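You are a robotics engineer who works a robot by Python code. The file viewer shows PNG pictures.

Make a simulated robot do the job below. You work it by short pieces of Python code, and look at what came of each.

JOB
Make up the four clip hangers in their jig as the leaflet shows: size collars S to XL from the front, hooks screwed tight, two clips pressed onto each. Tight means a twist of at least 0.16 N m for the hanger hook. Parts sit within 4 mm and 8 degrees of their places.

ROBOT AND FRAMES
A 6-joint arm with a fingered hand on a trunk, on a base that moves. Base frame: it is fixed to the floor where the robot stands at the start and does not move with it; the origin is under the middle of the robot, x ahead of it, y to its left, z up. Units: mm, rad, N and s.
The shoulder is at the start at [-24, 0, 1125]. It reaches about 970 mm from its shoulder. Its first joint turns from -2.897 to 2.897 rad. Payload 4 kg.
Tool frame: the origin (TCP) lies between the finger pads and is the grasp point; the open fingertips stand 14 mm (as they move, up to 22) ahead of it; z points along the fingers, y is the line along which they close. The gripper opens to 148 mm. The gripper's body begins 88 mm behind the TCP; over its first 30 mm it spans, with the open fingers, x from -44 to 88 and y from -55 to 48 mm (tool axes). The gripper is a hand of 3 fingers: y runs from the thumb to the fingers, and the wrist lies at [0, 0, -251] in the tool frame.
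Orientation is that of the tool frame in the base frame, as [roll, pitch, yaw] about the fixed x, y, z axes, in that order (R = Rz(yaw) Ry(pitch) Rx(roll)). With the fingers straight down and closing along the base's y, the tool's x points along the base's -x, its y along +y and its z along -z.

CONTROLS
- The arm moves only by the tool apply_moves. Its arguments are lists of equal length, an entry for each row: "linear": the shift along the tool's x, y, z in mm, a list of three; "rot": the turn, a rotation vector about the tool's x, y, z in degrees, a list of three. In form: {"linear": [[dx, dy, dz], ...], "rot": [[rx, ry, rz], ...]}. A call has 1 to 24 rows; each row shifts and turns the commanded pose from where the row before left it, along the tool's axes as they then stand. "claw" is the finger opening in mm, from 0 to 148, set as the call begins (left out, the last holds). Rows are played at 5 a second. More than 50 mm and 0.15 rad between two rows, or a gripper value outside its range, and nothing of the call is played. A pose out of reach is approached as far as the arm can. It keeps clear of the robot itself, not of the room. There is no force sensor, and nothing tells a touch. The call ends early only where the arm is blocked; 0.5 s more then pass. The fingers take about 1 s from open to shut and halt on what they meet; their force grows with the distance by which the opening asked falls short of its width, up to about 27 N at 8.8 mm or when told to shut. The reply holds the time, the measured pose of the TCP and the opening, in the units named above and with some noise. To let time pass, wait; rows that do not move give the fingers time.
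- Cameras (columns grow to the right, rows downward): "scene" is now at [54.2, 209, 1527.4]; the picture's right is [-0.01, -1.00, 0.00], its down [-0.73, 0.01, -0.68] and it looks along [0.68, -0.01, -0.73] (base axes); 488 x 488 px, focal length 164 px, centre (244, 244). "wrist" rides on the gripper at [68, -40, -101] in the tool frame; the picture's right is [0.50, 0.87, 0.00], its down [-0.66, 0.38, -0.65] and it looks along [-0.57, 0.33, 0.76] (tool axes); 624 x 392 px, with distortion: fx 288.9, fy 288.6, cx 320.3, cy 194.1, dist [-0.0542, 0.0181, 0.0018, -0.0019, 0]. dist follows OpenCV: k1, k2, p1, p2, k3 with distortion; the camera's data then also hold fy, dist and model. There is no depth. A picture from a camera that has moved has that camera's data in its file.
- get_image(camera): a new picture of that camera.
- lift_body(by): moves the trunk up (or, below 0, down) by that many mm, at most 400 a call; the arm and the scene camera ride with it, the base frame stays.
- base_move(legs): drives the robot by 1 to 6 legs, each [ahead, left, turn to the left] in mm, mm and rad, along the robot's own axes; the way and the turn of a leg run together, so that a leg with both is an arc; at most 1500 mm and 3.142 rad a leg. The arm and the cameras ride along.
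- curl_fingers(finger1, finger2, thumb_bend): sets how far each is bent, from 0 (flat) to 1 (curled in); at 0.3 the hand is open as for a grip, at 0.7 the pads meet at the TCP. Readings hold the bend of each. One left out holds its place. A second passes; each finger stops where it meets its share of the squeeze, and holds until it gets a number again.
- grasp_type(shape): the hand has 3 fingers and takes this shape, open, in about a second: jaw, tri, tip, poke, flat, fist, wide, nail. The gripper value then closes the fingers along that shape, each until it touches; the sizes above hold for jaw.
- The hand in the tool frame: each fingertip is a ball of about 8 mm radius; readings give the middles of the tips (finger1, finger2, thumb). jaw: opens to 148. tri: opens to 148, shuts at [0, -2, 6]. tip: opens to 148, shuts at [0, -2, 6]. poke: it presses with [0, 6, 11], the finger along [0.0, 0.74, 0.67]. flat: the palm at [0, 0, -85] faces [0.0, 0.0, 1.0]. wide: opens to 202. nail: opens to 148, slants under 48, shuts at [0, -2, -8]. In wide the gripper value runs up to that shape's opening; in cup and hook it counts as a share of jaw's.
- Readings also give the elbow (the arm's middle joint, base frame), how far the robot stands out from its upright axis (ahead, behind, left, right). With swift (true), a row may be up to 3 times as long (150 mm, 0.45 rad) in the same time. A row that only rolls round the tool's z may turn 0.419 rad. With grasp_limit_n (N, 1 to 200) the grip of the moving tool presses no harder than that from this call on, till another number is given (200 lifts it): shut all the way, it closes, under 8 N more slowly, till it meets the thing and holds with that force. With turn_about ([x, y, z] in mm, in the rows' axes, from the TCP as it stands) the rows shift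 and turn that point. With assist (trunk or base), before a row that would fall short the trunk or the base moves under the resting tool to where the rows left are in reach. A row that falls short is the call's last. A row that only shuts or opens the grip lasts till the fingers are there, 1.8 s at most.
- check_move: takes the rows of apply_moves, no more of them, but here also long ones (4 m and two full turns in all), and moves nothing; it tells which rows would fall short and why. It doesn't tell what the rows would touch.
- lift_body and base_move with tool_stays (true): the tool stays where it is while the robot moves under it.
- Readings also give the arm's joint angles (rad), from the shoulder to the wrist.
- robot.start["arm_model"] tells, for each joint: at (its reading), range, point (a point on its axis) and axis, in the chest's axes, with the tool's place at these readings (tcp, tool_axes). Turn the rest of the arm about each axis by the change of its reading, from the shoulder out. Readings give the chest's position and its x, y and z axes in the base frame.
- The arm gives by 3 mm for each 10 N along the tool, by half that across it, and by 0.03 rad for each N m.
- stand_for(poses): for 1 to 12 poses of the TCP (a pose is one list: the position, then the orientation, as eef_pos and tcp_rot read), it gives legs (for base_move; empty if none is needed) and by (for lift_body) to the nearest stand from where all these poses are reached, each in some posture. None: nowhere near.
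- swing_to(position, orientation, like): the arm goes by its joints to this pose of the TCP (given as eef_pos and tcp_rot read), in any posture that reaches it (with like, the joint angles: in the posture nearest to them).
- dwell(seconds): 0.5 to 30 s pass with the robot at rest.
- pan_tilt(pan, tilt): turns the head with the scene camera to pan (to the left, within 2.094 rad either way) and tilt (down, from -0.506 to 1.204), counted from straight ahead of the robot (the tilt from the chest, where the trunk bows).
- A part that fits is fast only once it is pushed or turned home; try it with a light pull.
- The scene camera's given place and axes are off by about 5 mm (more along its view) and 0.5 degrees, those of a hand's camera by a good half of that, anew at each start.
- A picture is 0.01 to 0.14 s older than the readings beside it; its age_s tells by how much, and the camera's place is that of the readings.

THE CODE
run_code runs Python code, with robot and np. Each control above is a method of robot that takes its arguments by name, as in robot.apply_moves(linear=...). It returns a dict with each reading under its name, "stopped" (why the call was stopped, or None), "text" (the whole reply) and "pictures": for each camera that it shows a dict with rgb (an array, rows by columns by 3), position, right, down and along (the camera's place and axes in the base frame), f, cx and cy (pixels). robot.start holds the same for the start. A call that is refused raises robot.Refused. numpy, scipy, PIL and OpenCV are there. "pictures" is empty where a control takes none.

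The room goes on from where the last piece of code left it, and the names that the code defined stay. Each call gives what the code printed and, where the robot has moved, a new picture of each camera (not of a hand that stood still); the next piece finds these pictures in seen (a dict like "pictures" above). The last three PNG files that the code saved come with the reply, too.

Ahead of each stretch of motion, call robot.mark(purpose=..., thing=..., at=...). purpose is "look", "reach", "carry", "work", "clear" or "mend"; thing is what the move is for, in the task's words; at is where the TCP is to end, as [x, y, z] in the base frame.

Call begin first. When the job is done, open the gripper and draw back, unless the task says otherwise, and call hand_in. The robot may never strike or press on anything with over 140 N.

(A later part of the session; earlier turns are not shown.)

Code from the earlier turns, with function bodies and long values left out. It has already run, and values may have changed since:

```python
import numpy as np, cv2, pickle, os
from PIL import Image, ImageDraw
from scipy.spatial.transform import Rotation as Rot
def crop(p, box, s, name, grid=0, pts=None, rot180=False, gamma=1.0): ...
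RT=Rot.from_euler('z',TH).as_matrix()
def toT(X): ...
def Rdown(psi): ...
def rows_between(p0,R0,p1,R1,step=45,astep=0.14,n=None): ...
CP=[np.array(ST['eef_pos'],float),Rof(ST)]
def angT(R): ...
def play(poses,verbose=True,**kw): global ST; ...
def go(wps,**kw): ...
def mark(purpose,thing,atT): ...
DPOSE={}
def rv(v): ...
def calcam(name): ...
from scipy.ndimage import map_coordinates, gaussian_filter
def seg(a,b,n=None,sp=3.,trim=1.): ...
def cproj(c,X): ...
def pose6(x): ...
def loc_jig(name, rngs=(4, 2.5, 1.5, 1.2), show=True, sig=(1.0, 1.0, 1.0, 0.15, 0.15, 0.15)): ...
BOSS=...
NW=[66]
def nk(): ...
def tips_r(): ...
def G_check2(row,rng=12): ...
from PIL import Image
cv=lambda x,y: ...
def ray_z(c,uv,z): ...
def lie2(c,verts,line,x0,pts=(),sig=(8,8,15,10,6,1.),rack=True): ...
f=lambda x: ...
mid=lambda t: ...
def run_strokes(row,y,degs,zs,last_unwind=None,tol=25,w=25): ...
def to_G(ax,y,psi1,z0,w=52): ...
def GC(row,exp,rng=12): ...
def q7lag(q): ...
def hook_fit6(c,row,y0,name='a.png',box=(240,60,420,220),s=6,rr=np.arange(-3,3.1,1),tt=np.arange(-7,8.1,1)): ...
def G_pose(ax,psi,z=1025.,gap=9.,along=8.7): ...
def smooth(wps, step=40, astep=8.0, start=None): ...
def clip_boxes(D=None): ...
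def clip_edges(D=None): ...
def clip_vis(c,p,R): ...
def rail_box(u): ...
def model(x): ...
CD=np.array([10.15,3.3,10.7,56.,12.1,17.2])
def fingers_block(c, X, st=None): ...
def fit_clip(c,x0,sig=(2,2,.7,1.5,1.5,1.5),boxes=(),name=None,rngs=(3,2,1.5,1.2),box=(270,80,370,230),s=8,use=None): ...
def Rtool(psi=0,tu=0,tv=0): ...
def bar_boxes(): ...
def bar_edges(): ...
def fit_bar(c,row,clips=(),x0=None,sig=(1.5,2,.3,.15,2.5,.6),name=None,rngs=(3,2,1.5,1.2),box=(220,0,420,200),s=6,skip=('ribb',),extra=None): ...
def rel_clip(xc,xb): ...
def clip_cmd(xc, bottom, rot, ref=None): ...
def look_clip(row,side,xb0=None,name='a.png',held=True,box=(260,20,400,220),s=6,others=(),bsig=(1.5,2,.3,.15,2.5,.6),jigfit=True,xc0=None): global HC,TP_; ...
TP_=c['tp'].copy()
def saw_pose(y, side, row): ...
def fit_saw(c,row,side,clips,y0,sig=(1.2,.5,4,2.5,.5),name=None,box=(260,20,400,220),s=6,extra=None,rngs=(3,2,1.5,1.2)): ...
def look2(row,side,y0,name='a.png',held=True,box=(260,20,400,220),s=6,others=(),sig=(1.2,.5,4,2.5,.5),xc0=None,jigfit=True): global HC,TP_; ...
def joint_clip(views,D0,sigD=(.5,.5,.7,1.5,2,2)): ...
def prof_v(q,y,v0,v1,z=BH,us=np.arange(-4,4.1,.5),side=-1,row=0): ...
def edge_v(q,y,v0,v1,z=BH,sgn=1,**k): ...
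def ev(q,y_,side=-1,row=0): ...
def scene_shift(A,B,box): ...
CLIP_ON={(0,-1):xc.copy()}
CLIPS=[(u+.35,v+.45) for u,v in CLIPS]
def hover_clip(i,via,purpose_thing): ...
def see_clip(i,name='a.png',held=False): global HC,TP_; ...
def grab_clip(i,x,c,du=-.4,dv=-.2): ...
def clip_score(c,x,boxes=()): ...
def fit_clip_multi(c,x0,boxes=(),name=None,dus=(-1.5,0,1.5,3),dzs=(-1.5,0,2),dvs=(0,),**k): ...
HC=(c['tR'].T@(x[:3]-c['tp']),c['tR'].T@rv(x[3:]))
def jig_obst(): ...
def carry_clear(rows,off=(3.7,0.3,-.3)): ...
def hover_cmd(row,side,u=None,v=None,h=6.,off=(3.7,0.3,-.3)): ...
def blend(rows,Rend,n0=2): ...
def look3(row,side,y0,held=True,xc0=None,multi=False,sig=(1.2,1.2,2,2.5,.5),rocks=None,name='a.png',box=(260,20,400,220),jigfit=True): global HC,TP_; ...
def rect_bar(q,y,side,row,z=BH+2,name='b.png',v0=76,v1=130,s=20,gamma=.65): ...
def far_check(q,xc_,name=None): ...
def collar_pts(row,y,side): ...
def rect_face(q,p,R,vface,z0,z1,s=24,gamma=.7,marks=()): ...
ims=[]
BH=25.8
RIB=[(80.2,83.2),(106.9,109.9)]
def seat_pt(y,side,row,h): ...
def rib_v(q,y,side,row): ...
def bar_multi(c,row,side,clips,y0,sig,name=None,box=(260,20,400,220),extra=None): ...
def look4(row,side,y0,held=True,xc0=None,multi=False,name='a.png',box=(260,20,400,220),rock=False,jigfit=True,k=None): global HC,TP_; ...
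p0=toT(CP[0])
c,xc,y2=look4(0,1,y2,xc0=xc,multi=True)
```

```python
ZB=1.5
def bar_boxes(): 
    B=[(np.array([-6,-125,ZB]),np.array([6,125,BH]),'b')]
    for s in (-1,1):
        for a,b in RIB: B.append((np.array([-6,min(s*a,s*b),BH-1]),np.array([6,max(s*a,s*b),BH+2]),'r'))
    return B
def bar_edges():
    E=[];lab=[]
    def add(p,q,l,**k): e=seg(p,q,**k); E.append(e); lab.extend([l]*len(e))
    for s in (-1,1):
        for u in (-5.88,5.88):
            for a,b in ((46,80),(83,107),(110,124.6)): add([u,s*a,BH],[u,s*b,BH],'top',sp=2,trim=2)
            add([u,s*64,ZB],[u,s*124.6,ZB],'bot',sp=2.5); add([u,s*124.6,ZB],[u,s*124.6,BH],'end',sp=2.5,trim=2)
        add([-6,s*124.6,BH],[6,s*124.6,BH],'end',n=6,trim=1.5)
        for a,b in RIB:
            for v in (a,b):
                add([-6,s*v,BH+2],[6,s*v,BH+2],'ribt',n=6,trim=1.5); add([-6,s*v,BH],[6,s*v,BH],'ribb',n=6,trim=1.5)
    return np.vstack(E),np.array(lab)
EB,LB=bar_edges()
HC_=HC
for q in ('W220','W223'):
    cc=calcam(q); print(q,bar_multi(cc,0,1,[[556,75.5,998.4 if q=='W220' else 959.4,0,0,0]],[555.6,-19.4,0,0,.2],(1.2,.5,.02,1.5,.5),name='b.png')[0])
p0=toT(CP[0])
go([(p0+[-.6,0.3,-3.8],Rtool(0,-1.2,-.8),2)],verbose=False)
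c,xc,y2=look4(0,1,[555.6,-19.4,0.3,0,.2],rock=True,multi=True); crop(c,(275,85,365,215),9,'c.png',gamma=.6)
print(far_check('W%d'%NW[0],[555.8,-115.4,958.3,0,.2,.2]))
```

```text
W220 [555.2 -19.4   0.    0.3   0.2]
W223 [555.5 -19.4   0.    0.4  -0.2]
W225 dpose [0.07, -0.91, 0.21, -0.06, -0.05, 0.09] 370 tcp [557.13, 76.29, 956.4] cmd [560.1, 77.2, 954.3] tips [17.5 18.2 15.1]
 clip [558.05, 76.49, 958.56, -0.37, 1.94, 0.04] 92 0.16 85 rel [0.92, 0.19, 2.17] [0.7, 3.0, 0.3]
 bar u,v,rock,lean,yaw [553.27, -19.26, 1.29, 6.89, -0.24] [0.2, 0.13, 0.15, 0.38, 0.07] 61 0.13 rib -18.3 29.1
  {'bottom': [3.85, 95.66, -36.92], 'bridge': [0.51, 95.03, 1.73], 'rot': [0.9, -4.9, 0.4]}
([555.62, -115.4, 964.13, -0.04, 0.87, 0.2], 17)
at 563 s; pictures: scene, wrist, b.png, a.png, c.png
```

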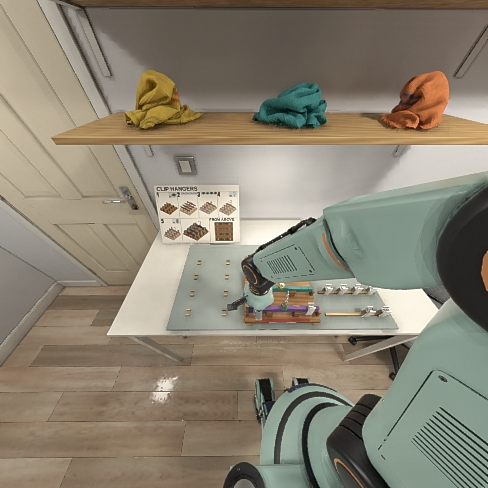

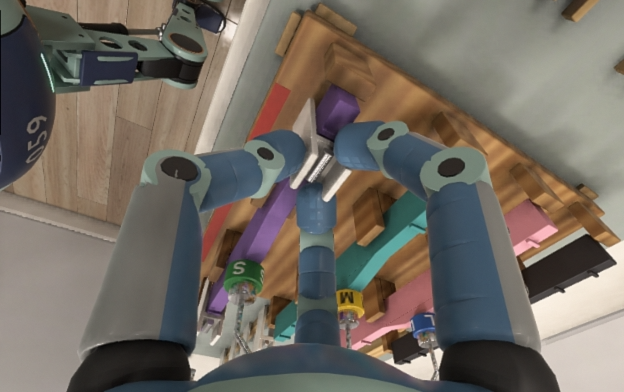

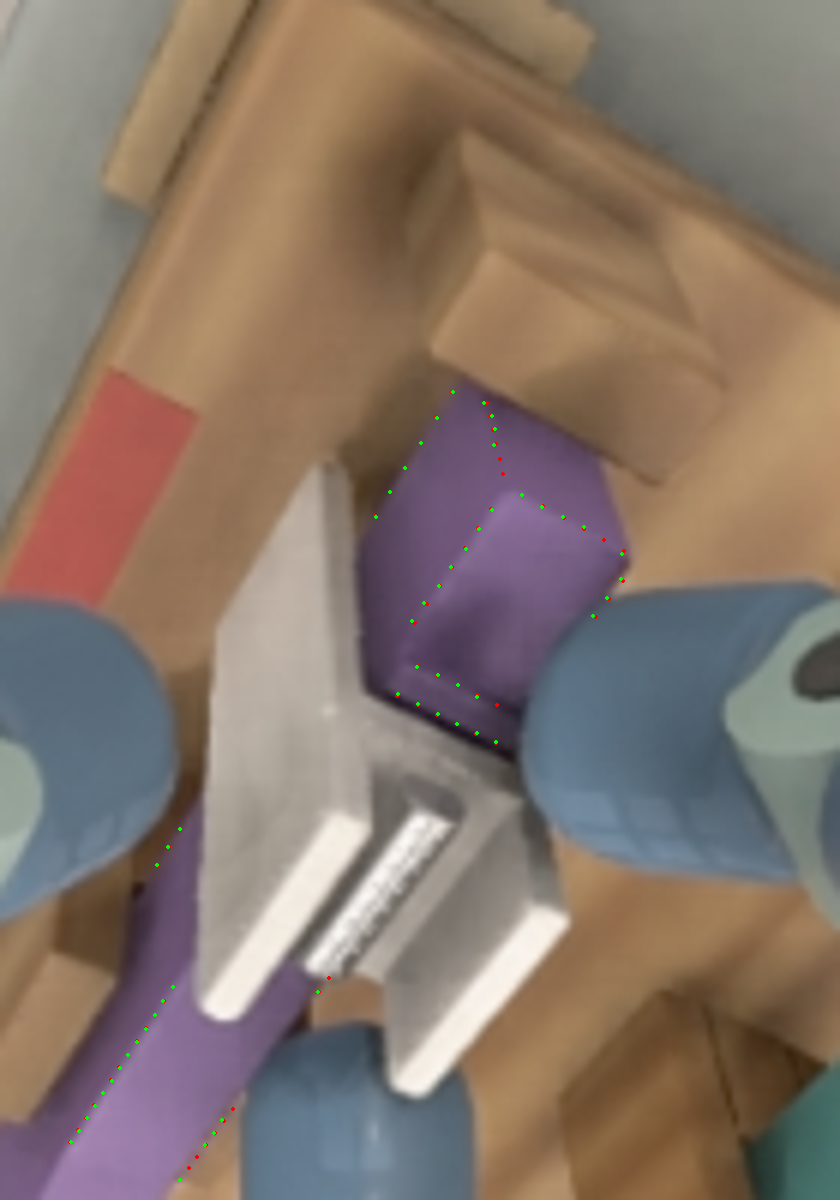

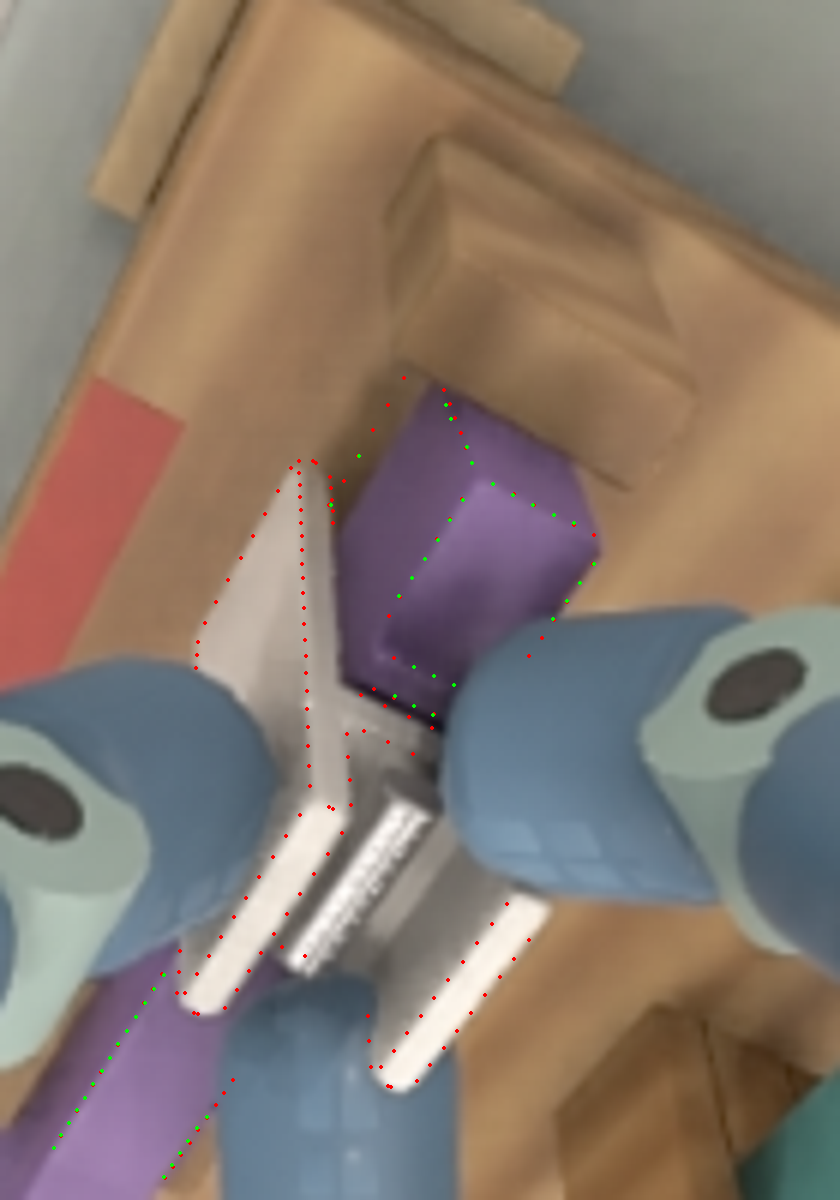

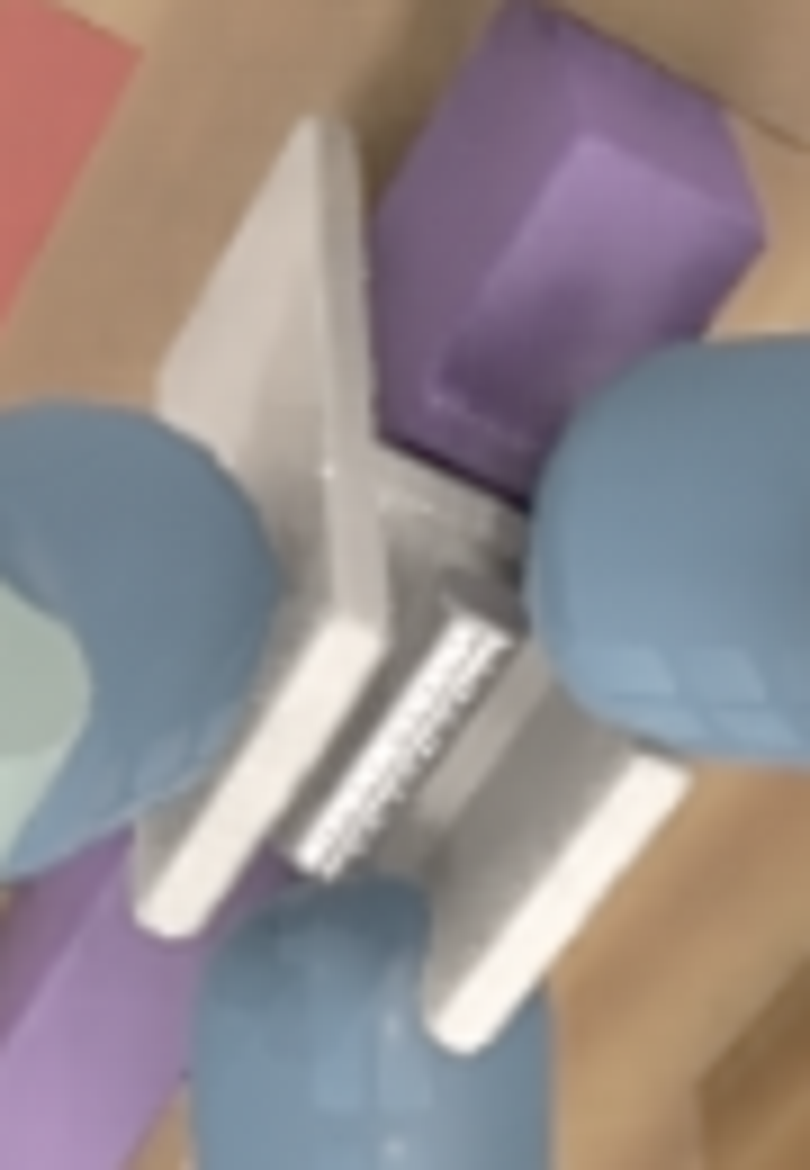

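```python
def bar_multi(c,row,side,clips,y0,sig,name=None,box=(260,20,400,220),extra=None):
    best=None; sig=list(sig); sig[3]=min(sig[3],.9)
    for du in (-1.0,0,1.0):
        for dl in (-.7,1.3):
            s=np.array(y0,float)+[du,0,0,dl,0]; y,iy=fit_saw(c,row,side,clips,s,sig=sig,rngs=(2,1.5,1.2))
            e=np.linalg.norm(iy['q'][:,None]-iy['uv'][None],axis=2).min(1); sc=(e<.6).sum()-4*max(0,abs(y[3])-2.5)-10*max(0,abs(y[0]-BOSS[row][0])-1.3)
            if best is None or sc>best[0]: best=(sc,y)
    return fit_saw(c,row,side,clips,best[1],sig=sig,name=name,box=box,extra=extra,rngs=(1.5,1.2))
p0=toT(CP[0])
go([(p0+[-.6,-2.5,1.0],None,5),(p0+[-.6,-6.0,0.3],None,5),(p0+[-.6,-6.8,-2.0],None,5)],grasp_limit_n=22,verbose=False)
c,xc,y2=look4(0,1,[555.6,-21.2,0.1,1,0],rock=True,multi=True); crop(c,(275,85,365,215),9,'c.png',gamma=.6)
print(far_check('W%d'%NW[0],[555.8,-117,958.3,0,.2,.2]))
```

```text
W226 dpose [-0.79, 0.85, 0.42, -0.11, 0.0, -0.1] 384 tcp [555.99, 73.85, 956.8] cmd [559.5, 70.4, 952.3] tips [17.2 16.  11.1]
 clip [559.12, 75.55, 956.25, -2.86, 6.1, -0.15] 67 0.19 54 rel [3.13, 1.7, -0.55] [-2.1, 7.4, 0.3]
 bar u,v,rock,lean,yaw [555.72, -20.19, -0.42, 3.52, -0.06] [0.2, 0.36, 0.22, 0.43, 0.08] 43 0.17 rib -20.9 18.6
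  {'bottom': [-1.7, 92.85, -41.32], 'bridge': [0.04, 95.06, -2.62], 'rot': [-3.3, 2.6, -0.2]}
([556.51, -117.0, 962.8, 0.05, 0.09, 0.18], 14)
at 564 s; pictures: scene, wrist, a.png, c.png
```

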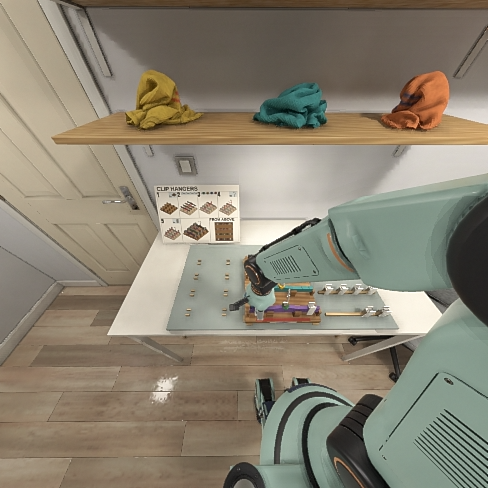

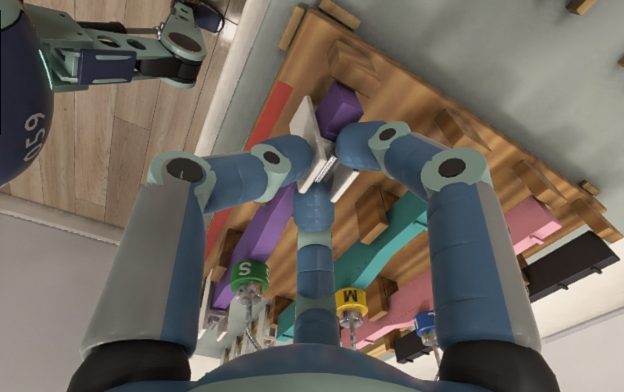

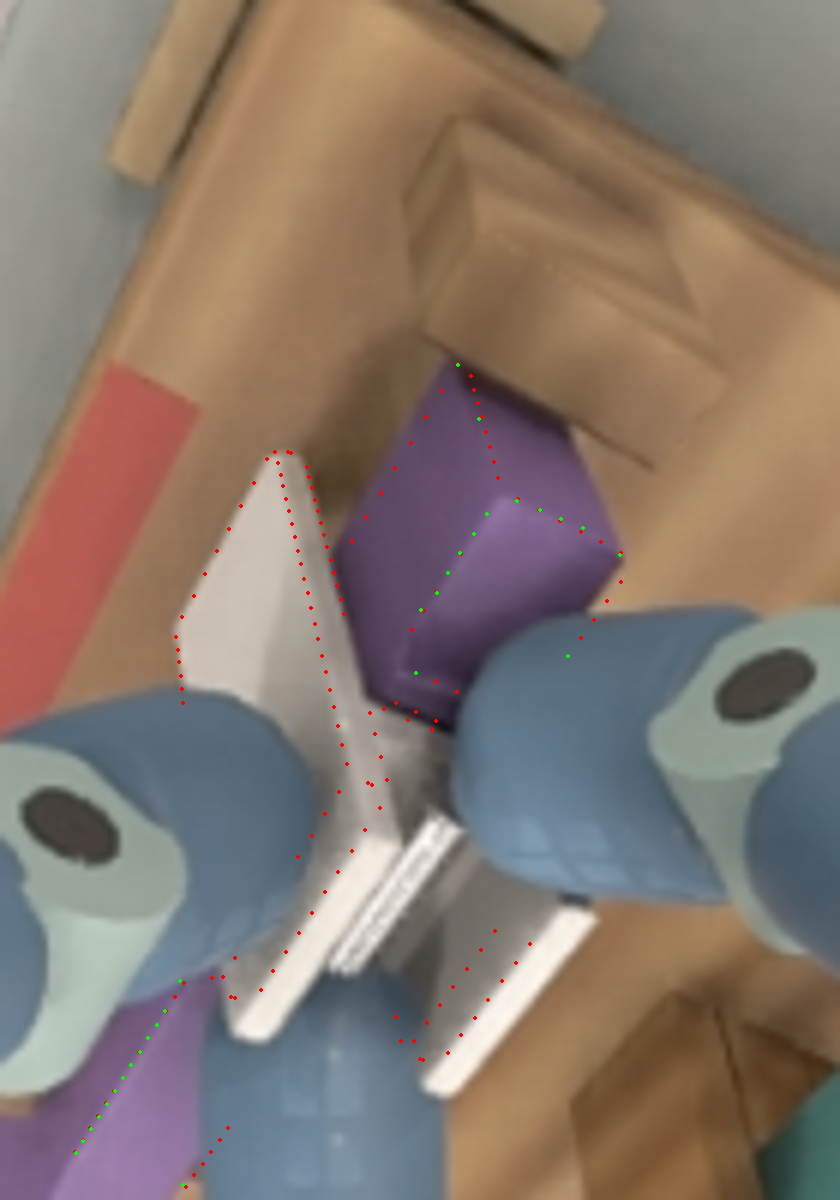

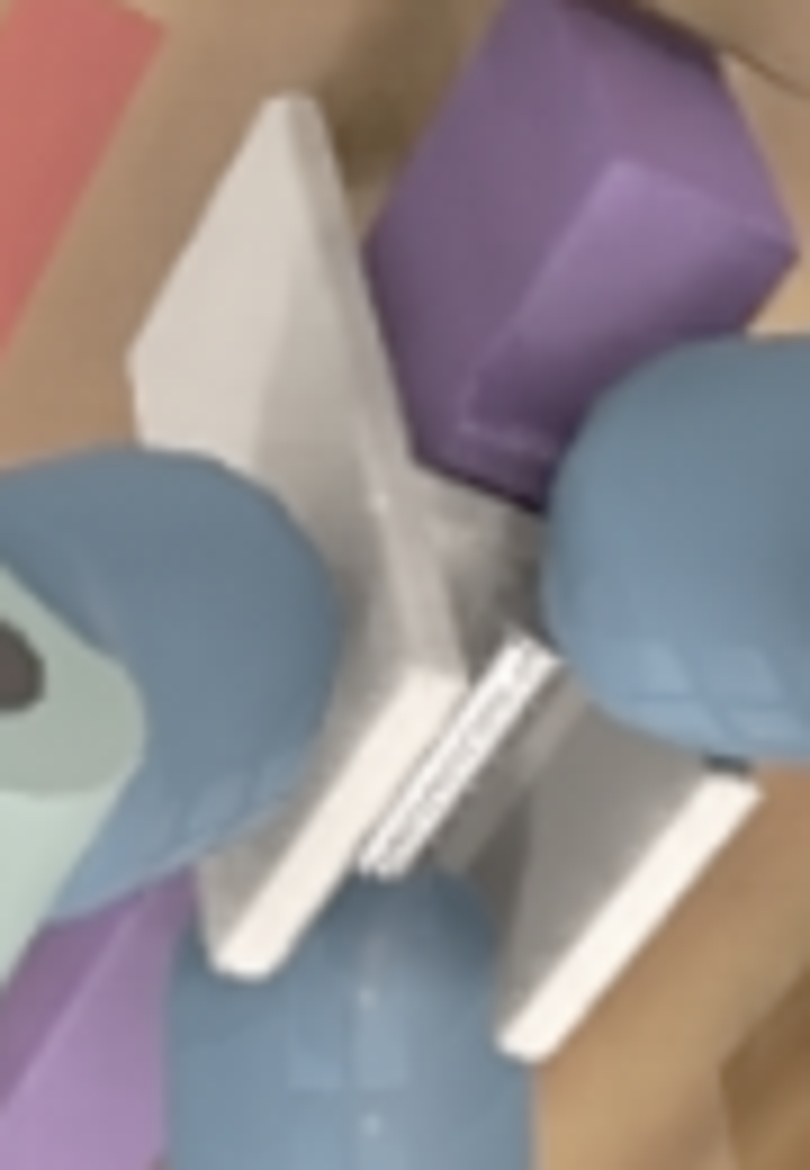

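```python
mark('mend','let the S hanger stand upright again',[558.5,74.3,957.5])
p0=toT(CP[0])
go([(p0+[0,4.2,3.6],None,10,1)],verbose=False)
go([(toT(CP[0]),None,10,1),(p0+[3.2,4.4,4.2],Rtool(0,0,0),10,1)],claw=38,grasp_limit_n=10,verbose=False)
c,xc,y2=look4(0,1,[555.6,-21.0,0.0,0.5,0],held=False,xc0=[556,74,958.5,0,0.5,0],multi=True); crop(c,(275,85,365,215),9,'c.png',gamma=.6)
print(far_check('W%d'%NW[0],[555.8,-116.5,958.3,0,.2,.2]))
```

```text
W227 dpose [-0.53, 0.94, -1.26, -0.14, -0.04, -0.09] 412 tcp [560.23, 75.24, 957.72] cmd [562.7, 74.8, 956.5] tips [26.4 27.8 27.1]
 clip [555.65, 73.99, 959.29, 0.81, 0.4, 1.14] 130 0.13 120 rel [-4.58, -1.25, 1.57] [-2.1, 7.4, 0.3]
 bar u,v,rock,lean,yaw [554.73, -20.77, -0.01, 0.72, -0.29] [0.12, 0.04, 0.02, 0.23, 0.04] 81 0.22 rib -20.7 41.6
  {'bottom': [0.19, 95.54, -37.42], 'bridge': [-0.01, 95.01, 1.38], 'rot': [0.8, -0.3, 1.4]}
([554.53, -116.5, 958.75, -0.07, 0.38, 0.2], 30)
at 566 s; pictures: scene, wrist, a.png, c.png
```

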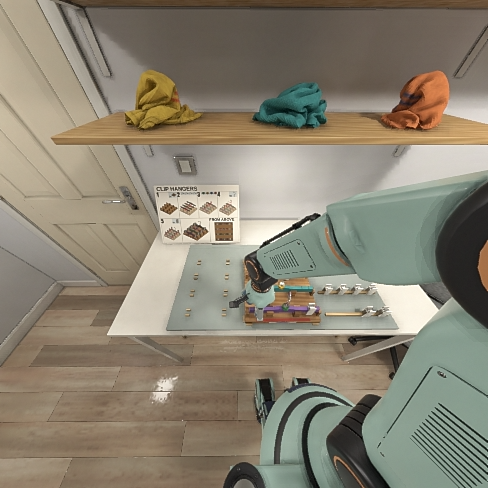

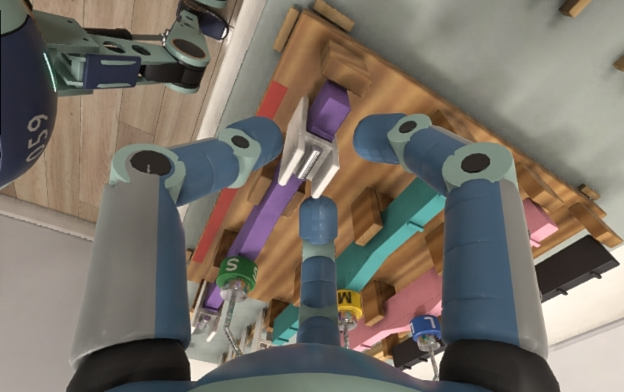

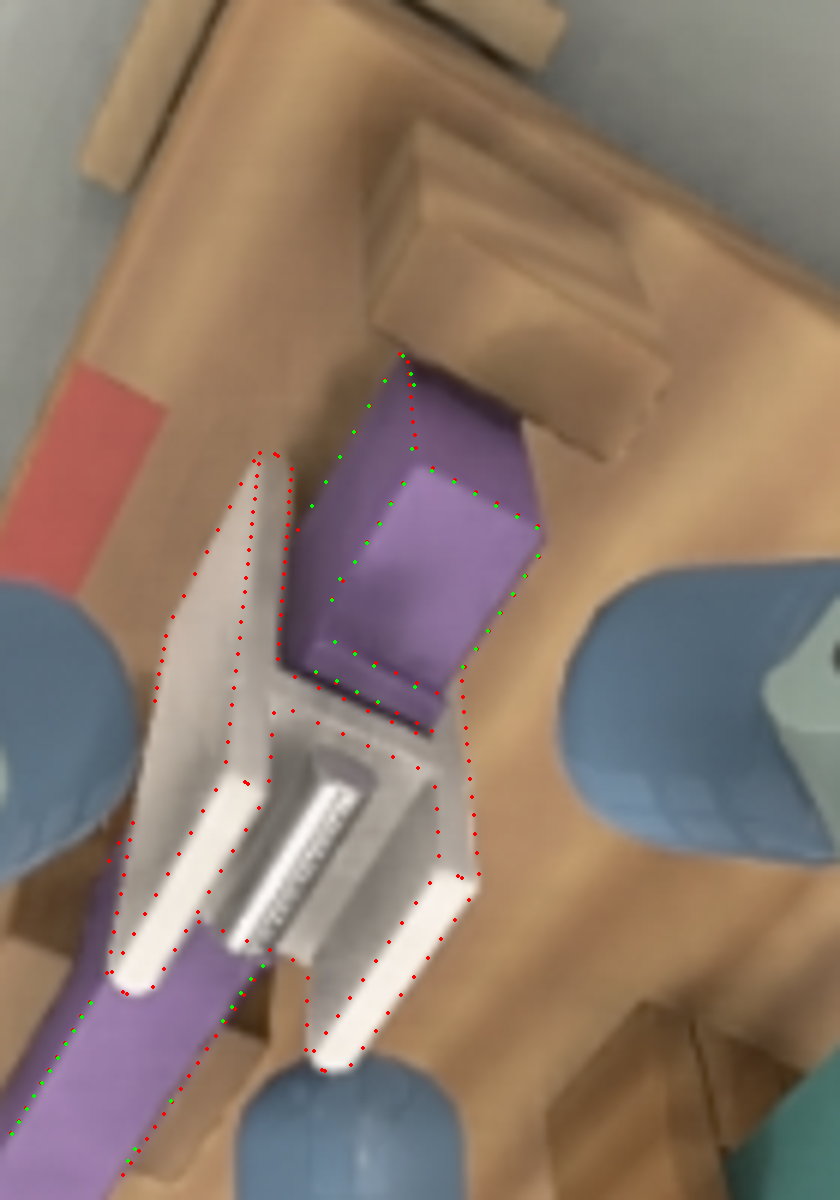

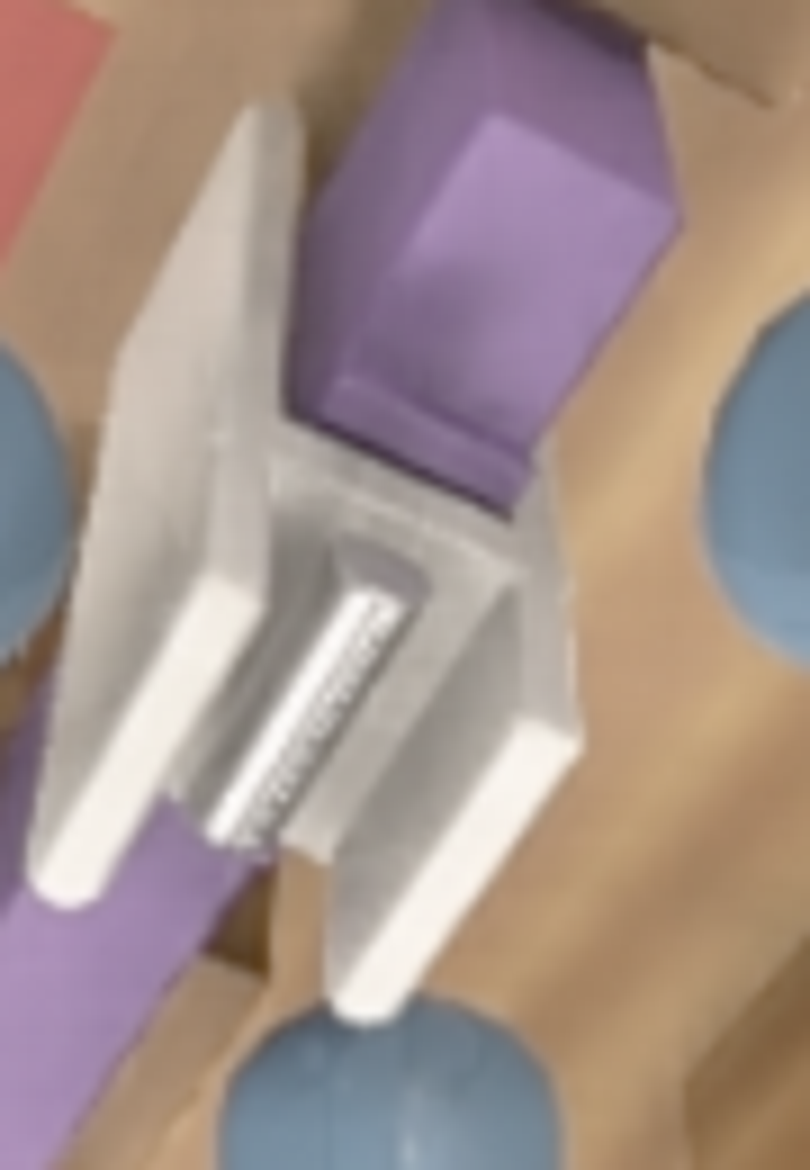

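```python
mark('work','light pull on the second clip of the S hanger',[559.5,74,960.5])
p0=toT(CP[0]); xc_rest=xc.copy(); y_rest=y2.copy()
go([(p0+[-.5,-1.2,0],None,10,1)],verbose=False)
go([(toT(CP[0]),None,10,1)],claw=18,grasp_limit_n=10,verbose=False)
go([(toT(CP[0])+[0,0,2.8],None,10,1)],verbose=False)
c,xc,y2=look4(0,1,[555.,-21.5,-1.0,1,0],xc0=xc_rest+[1,0,3.5,0,1,0],multi=True,rock=True); crop(c,(275,85,365,215),9,'c.png',gamma=.6)
```

```text
W228 dpose [-0.3, 0.74, -0.92, -0.14, -0.02, -0.07] 400 tcp [558.91, 74.28, 959.64] cmd [562.2, 73.6, 959.3] tips [18.5 17.8 19.7]
 clip [555.59, 74.27, 961.99, 0.58, 1.12, 2.87] 117 0.12 104 rel [-3.32, -0.02, 2.36] [0.5, 1.2, 3.3]
 bar u,v,rock,lean,yaw [554.77, -21.42, -0.07, 1.83, -0.02] [0.12, 0.25, 0.15, 0.24, 0.06] 81 0.19 rib -19.7 35.0
  {'bottom': [-0.04, 96.21, -34.89], 'bridge': [-0.51, 95.88, 3.9], 'rot': [0.5, -0.7, 2.9]}
at 568 s; pictures: scene, wrist, a.png, c.png
```

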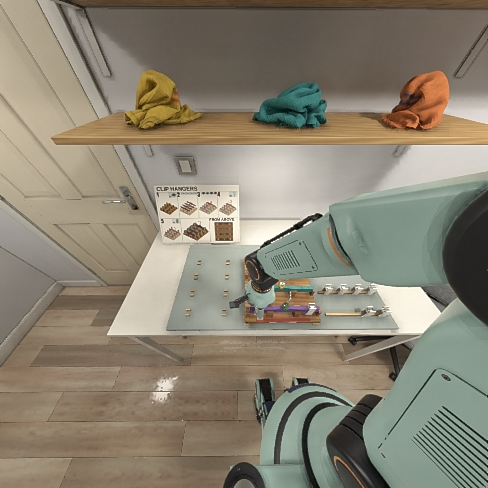

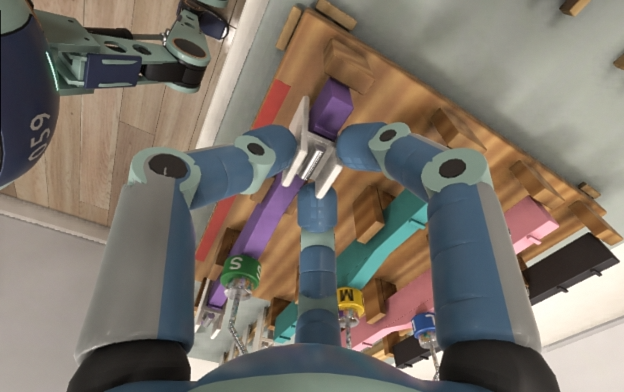

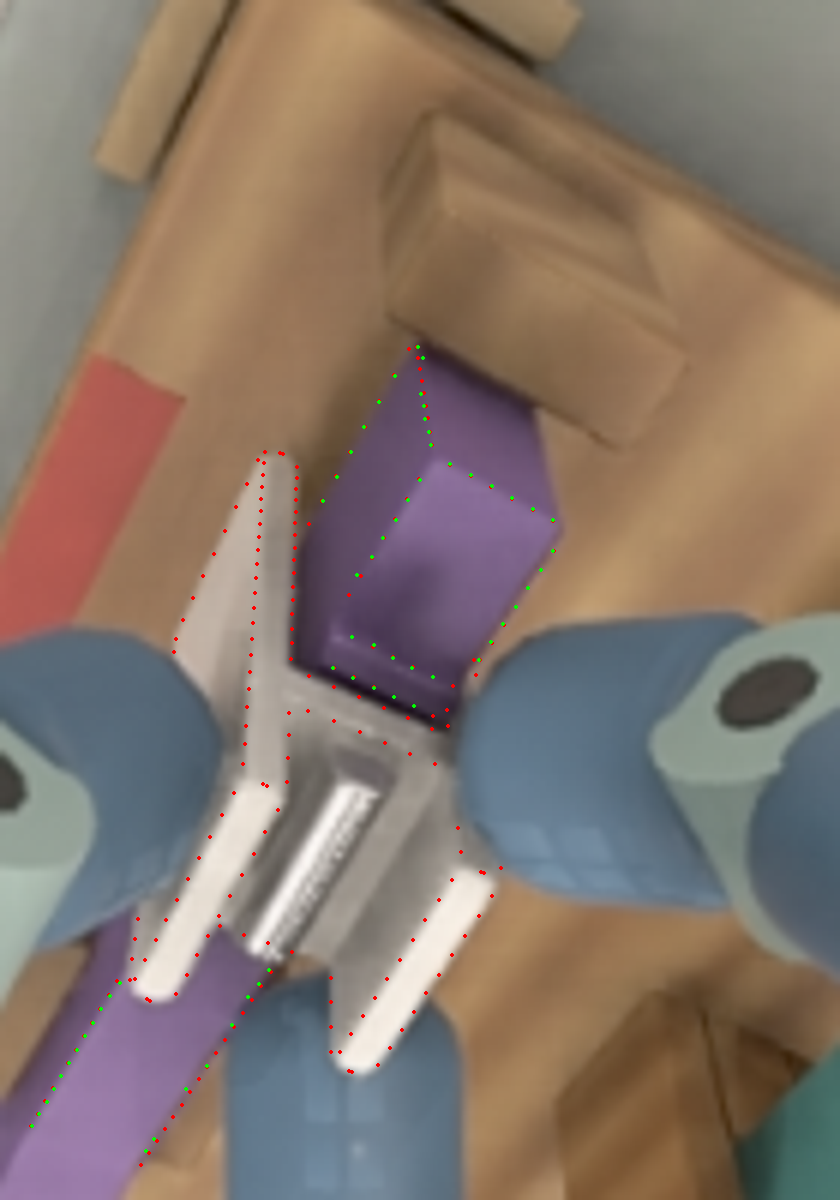

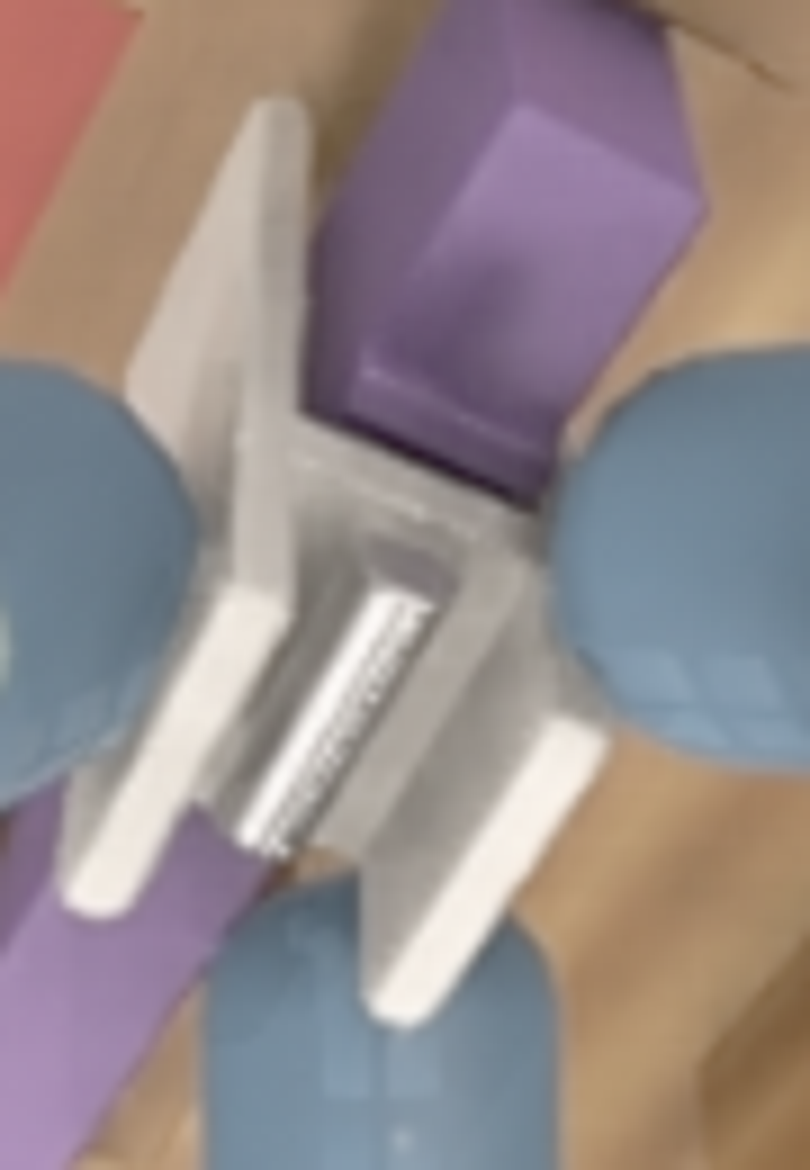

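```python
def prof_rgb(q,y,side,row,v0,v1,z,us):
    cc=calcam(q); p,R=pose6(saw_pose(y,side,row)); vs=np.arange(v0,v1,.1); G=np.asarray(cc['rgb'],float).mean(2)
    P=np.array([[u,v,z] for v in vs for u in us])@R.T+p; uv=cproj(cc,P)
    return vs,map_coordinates(G,[uv[:,1],uv[:,0]],order=3).reshape(len(vs),-1).mean(1)
def edges_in(q,y,side,row,v0,v1,z,us=np.arange(-4,4.1,.5),sm=4):
    vs,g=prof_rgb(q,y,side,row,v0,v1,z,us); d=np.gradient(gaussian_filter(g,sm))*10
    pk=[j for j in range(5,len(d)-5) if abs(d[j])>=abs(d[j-1]) and abs(d[j])>abs(d[j+1]) and abs(d[j])>1.5]
    return [(round(float(vs[j]),1),round(float(d[j]),1)) for j in pk]
for q,side,y_ in (('W210',-1,[555.3,-19.4,0,1.5,.3]),('W213',-1,[555.2,-18.6,0,1.3,.3]),('W215',-1,[555.0,-18.6,0,.8,.3]),('W223',1,[555.5,-19.4,0,.4,-.2]),('W227',1,[554.7,-20.8,0,.7,-.3]),('W228',1,[554.8,-21.2,0,1.8,0])):
    r=lambda a,b:sorted((side*a,side*b))
    print(q,'crease',edges_in(q,y_,side,0,*r(38,54),BH),'end',edges_in(q,y_,side,0,*r(120,129),BH,us=np.arange(-5,2.1,.5)),'rib',edges_in(q,y_,side,0,*(r(77,86) if side<0 else r(103,113)),BH+2,us=np.arange(-4,1.1,.5),sm=2))
a=rect_bar('W227',[554.7,-20.8,0,.7,-.3],1,0,z=BH,name=None,v0=20,v1=130,s=12); b=rect_bar('W215',[555.0,-18.6,0,.8,.3],-1,0,z=BH,name=None,v0=20,v1=130,s=12)
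Image.fromarray(np.vstack([a,b])).save('b.png')
```

```text
W210 crease [(-46.6, -4.2), (-43.3, 1.7)] end [(-126.1, 2.5), (-124.5, -55.2), (-122.2, 45.2)] rib [(-85.3, -87.8), (-84.1, 3.6), (-83.1, 31.1), (-81.1, 14.2), (-80.2, -21.3), (-79.2, 3.9), (-77.6, 7.2)]
W213 crease [(-46.7, -3.8)] end [(-126.0, 2.2), (-124.4, -53.1), (-122.8, 2.0), (-121.7, -3.1)] rib [(-85.5, -35.2), (-83.7, -50.6), (-82.9, 33.5), (-81.4, 5.4), (-80.3, -22.7), (-79.2, 5.6), (-77.6, 8.3)]
W215 crease [(-46.8, -5.4)] end [(-126.2, 1.9), (-124.6, -42.1), (-123.1, 2.3), (-121.5, -2.0)] rib [(-83.9, -58.0), (-83.0, 51.3), (-81.6, 7.3), (-80.5, -41.0), (-79.5, 27.7), (-77.9, 8.7)]
W223 crease [(46.1, 1.8), (53.2, -1.5)] end [(122.4, 3.7), (124.6, -15.4), (128.1, -3.0)] rib [(103.9, -18.0), (105.9, -102.9), (106.9, 51.1), (108.9, 10.1), (109.8, -19.8), (112.2, 5.3)]
W227 crease [(46.1, 2.2)] end [(120.8, 2.0), (124.4, -31.4), (127.0, -5.5), (128.3, -5.3)] rib [(104.1, -36.4), (105.9, -97.7), (106.9, 53.3), (108.7, 10.6), (109.6, -27.5), (110.6, 9.7), (112.0, 8.4)]
W228 crease [(45.3, 1.8)] end [(120.9, 1.5), (122.5, 2.4), (124.3, -20.8), (126.6, -4.5), (128.2, -4.3)] rib [(105.2, -111.3), (106.4, 44.2), (108.5, 16.5), (109.4, -19.1), (111.9, 5.5)]
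at 568 s; pictures: b.png
```

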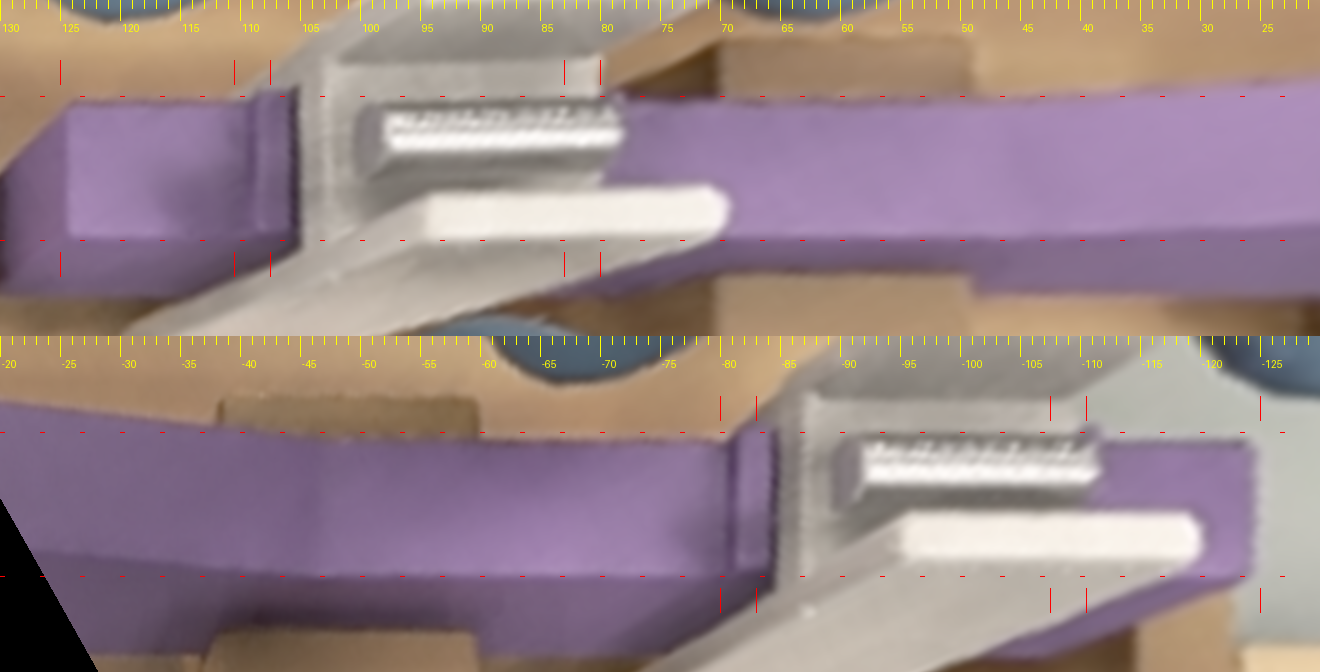

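```python
mark('work','press the second clip of the S hanger home again',[558.5,74,955])
pb,Rb=pose6(saw_pose([554.8,-21.0,0,0.8,-.2],1,0))
tgt=clip_cmd(xc,pb+Rb@[0,95.2,BH+1.1+12-(CD[3]-CD[5])],[0,0.6,-0.2]); print(toT(tgt[0]),angT(tgt[1]))
play(rows_between(CP[0],CP[1],*tgt,n=2),verbose=False)
c,xc,y2=look4(0,1,[554.8,-21.0,0,.8,-.2],multi=True); crop(c,(275,85,365,215),9,'c.png',gamma=.6)
```

```text
[562.4  73.4 968.3] [-3.07, 0.51, -0.61]
W229 dpose [-0.54, 0.51, -0.33, -0.07, 0.06, -0.08] 422 tcp [559.18, 74.17, 969.18] cmd [562.4, 73.4, 968.3] tips [18.5 17.8 19.7]
 clip [555.94, 74.41, 971.48, -0.33, 0.85, 1.34] 122 0.13 111 rel [-3.25, 0.24, 2.3] [0.1, 1.4, 4.5]
 bar u,v,rock,lean,yaw [555.47, -20.36, 0.02, 0.23, -0.05] [0.11, 0.04, 0.02, 0.25, 0.03] 87 0.18 rib -20.4 22.4
  {'bottom': [-0.45, 94.43, -25.2], 'bridge': [-0.03, 94.65, 13.59], 'rot': [-0.3, 0.6, 1.4]}
at 569 s; pictures: scene, wrist, a.png, c.png
```

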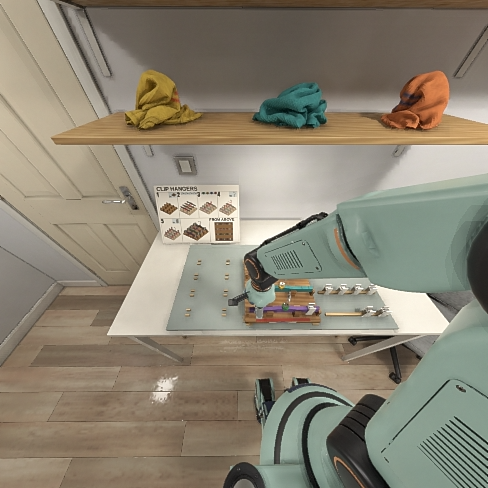

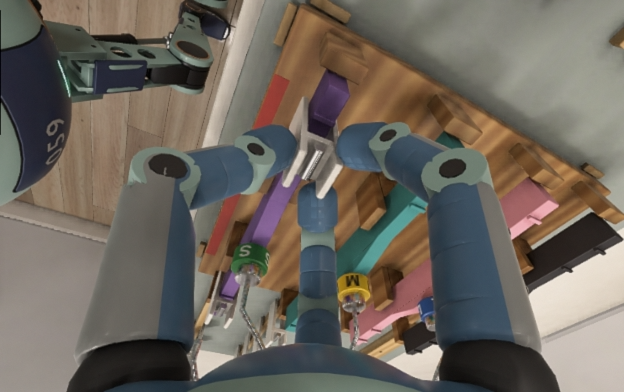

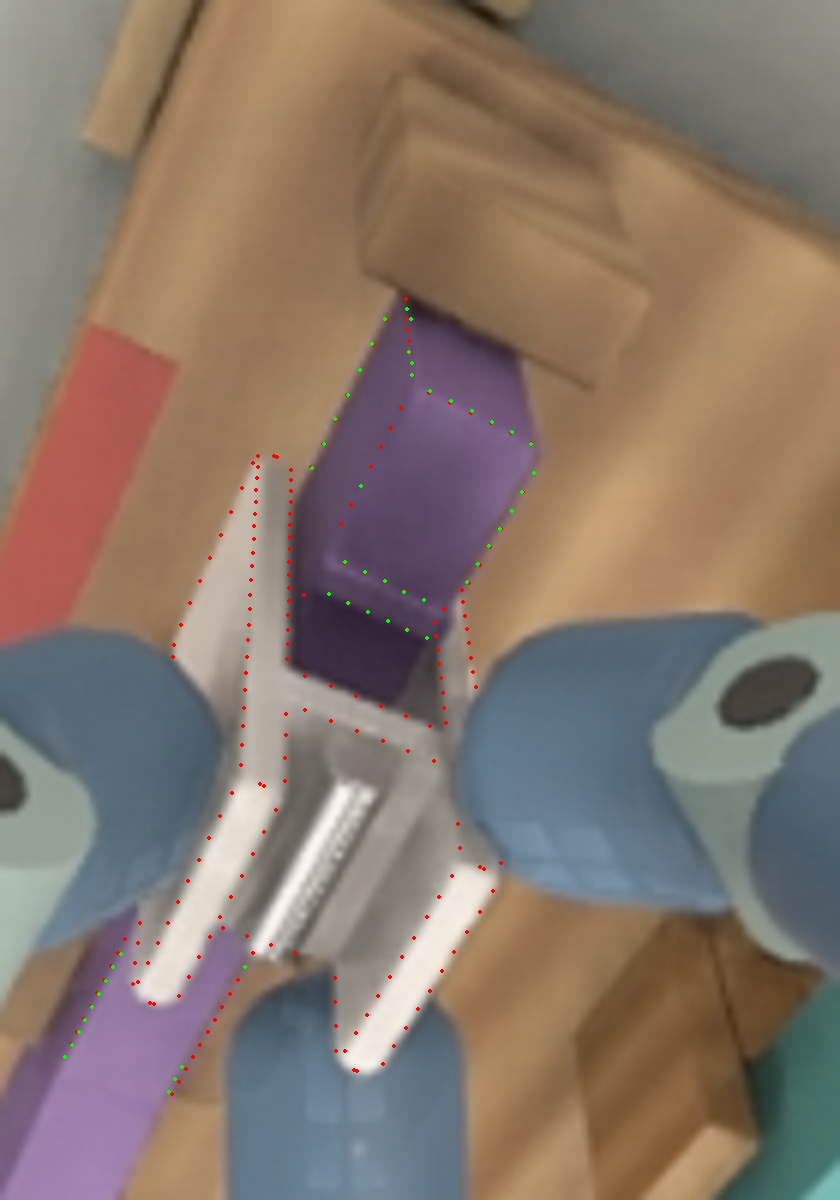

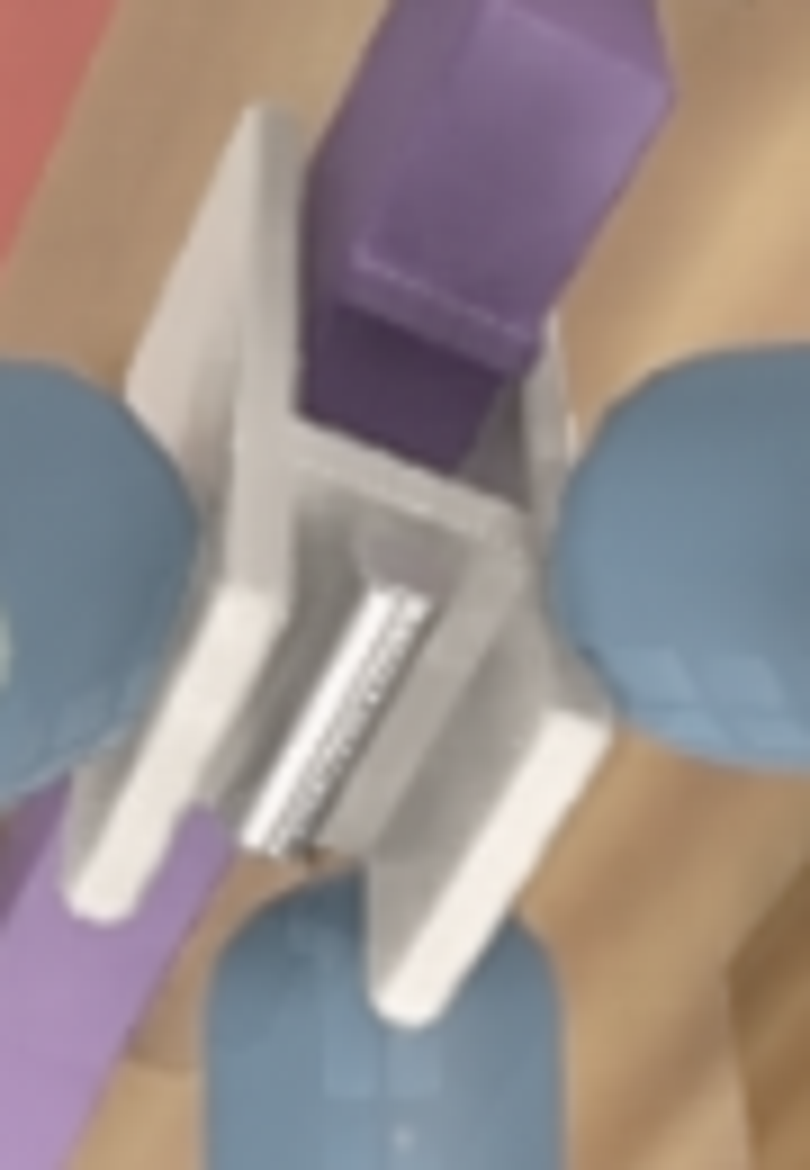

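```python
p0=toT(CP[0]); R1=RT@rv([0,0,-.8])@RT.T@CP[1]
go([(p0+[0,1.2,-7],R1,10,1),(p0+[0,1.4,-15.0],R1,10,1)],verbose=False)
c,xc,y2=look4(0,1,[555.3,-20.4,3,.5,-.1],multi=True,rock=True); crop(c,(275,85,365,215),9,'c.png',gamma=.6)
print(far_check('W%d'%NW[0],[555.3,-115.5,965,-3,.2,.2]))
```

```text
W230 dpose [-1.37, 0.64, -0.26, -0.07, 0.08, -0.1] 434 tcp [559.29, 75.45, 953.93] cmd [562.4, 74.8, 953.3] tips [19.6 17.5 19.7]
 clip [556.04, 76.27, 956.59, -0.95, 0.6, 2.66] 100 0.18 89 rel [-3.25, 0.83, 2.65] [-0.5, 1.1, 6.9]
 bar u,v,rock,lean,yaw [554.73, -20.73, 3.19, 1.73, -0.34] [0.13, 0.06, 0.05, 0.28, 0.03] 105 0.27 rib -20.3 37.8
  {'bottom': [0.54, 96.81, -38.2], 'bridge': [-0.23, 95.3, 0.56], 'rot': [2.2, -1.2, 3.1]}
([556.09, -115.5, 963.92, -2.73, 0.55, 0.14], 64)
at 570 s; pictures: scene, wrist, a.png, c.png
```

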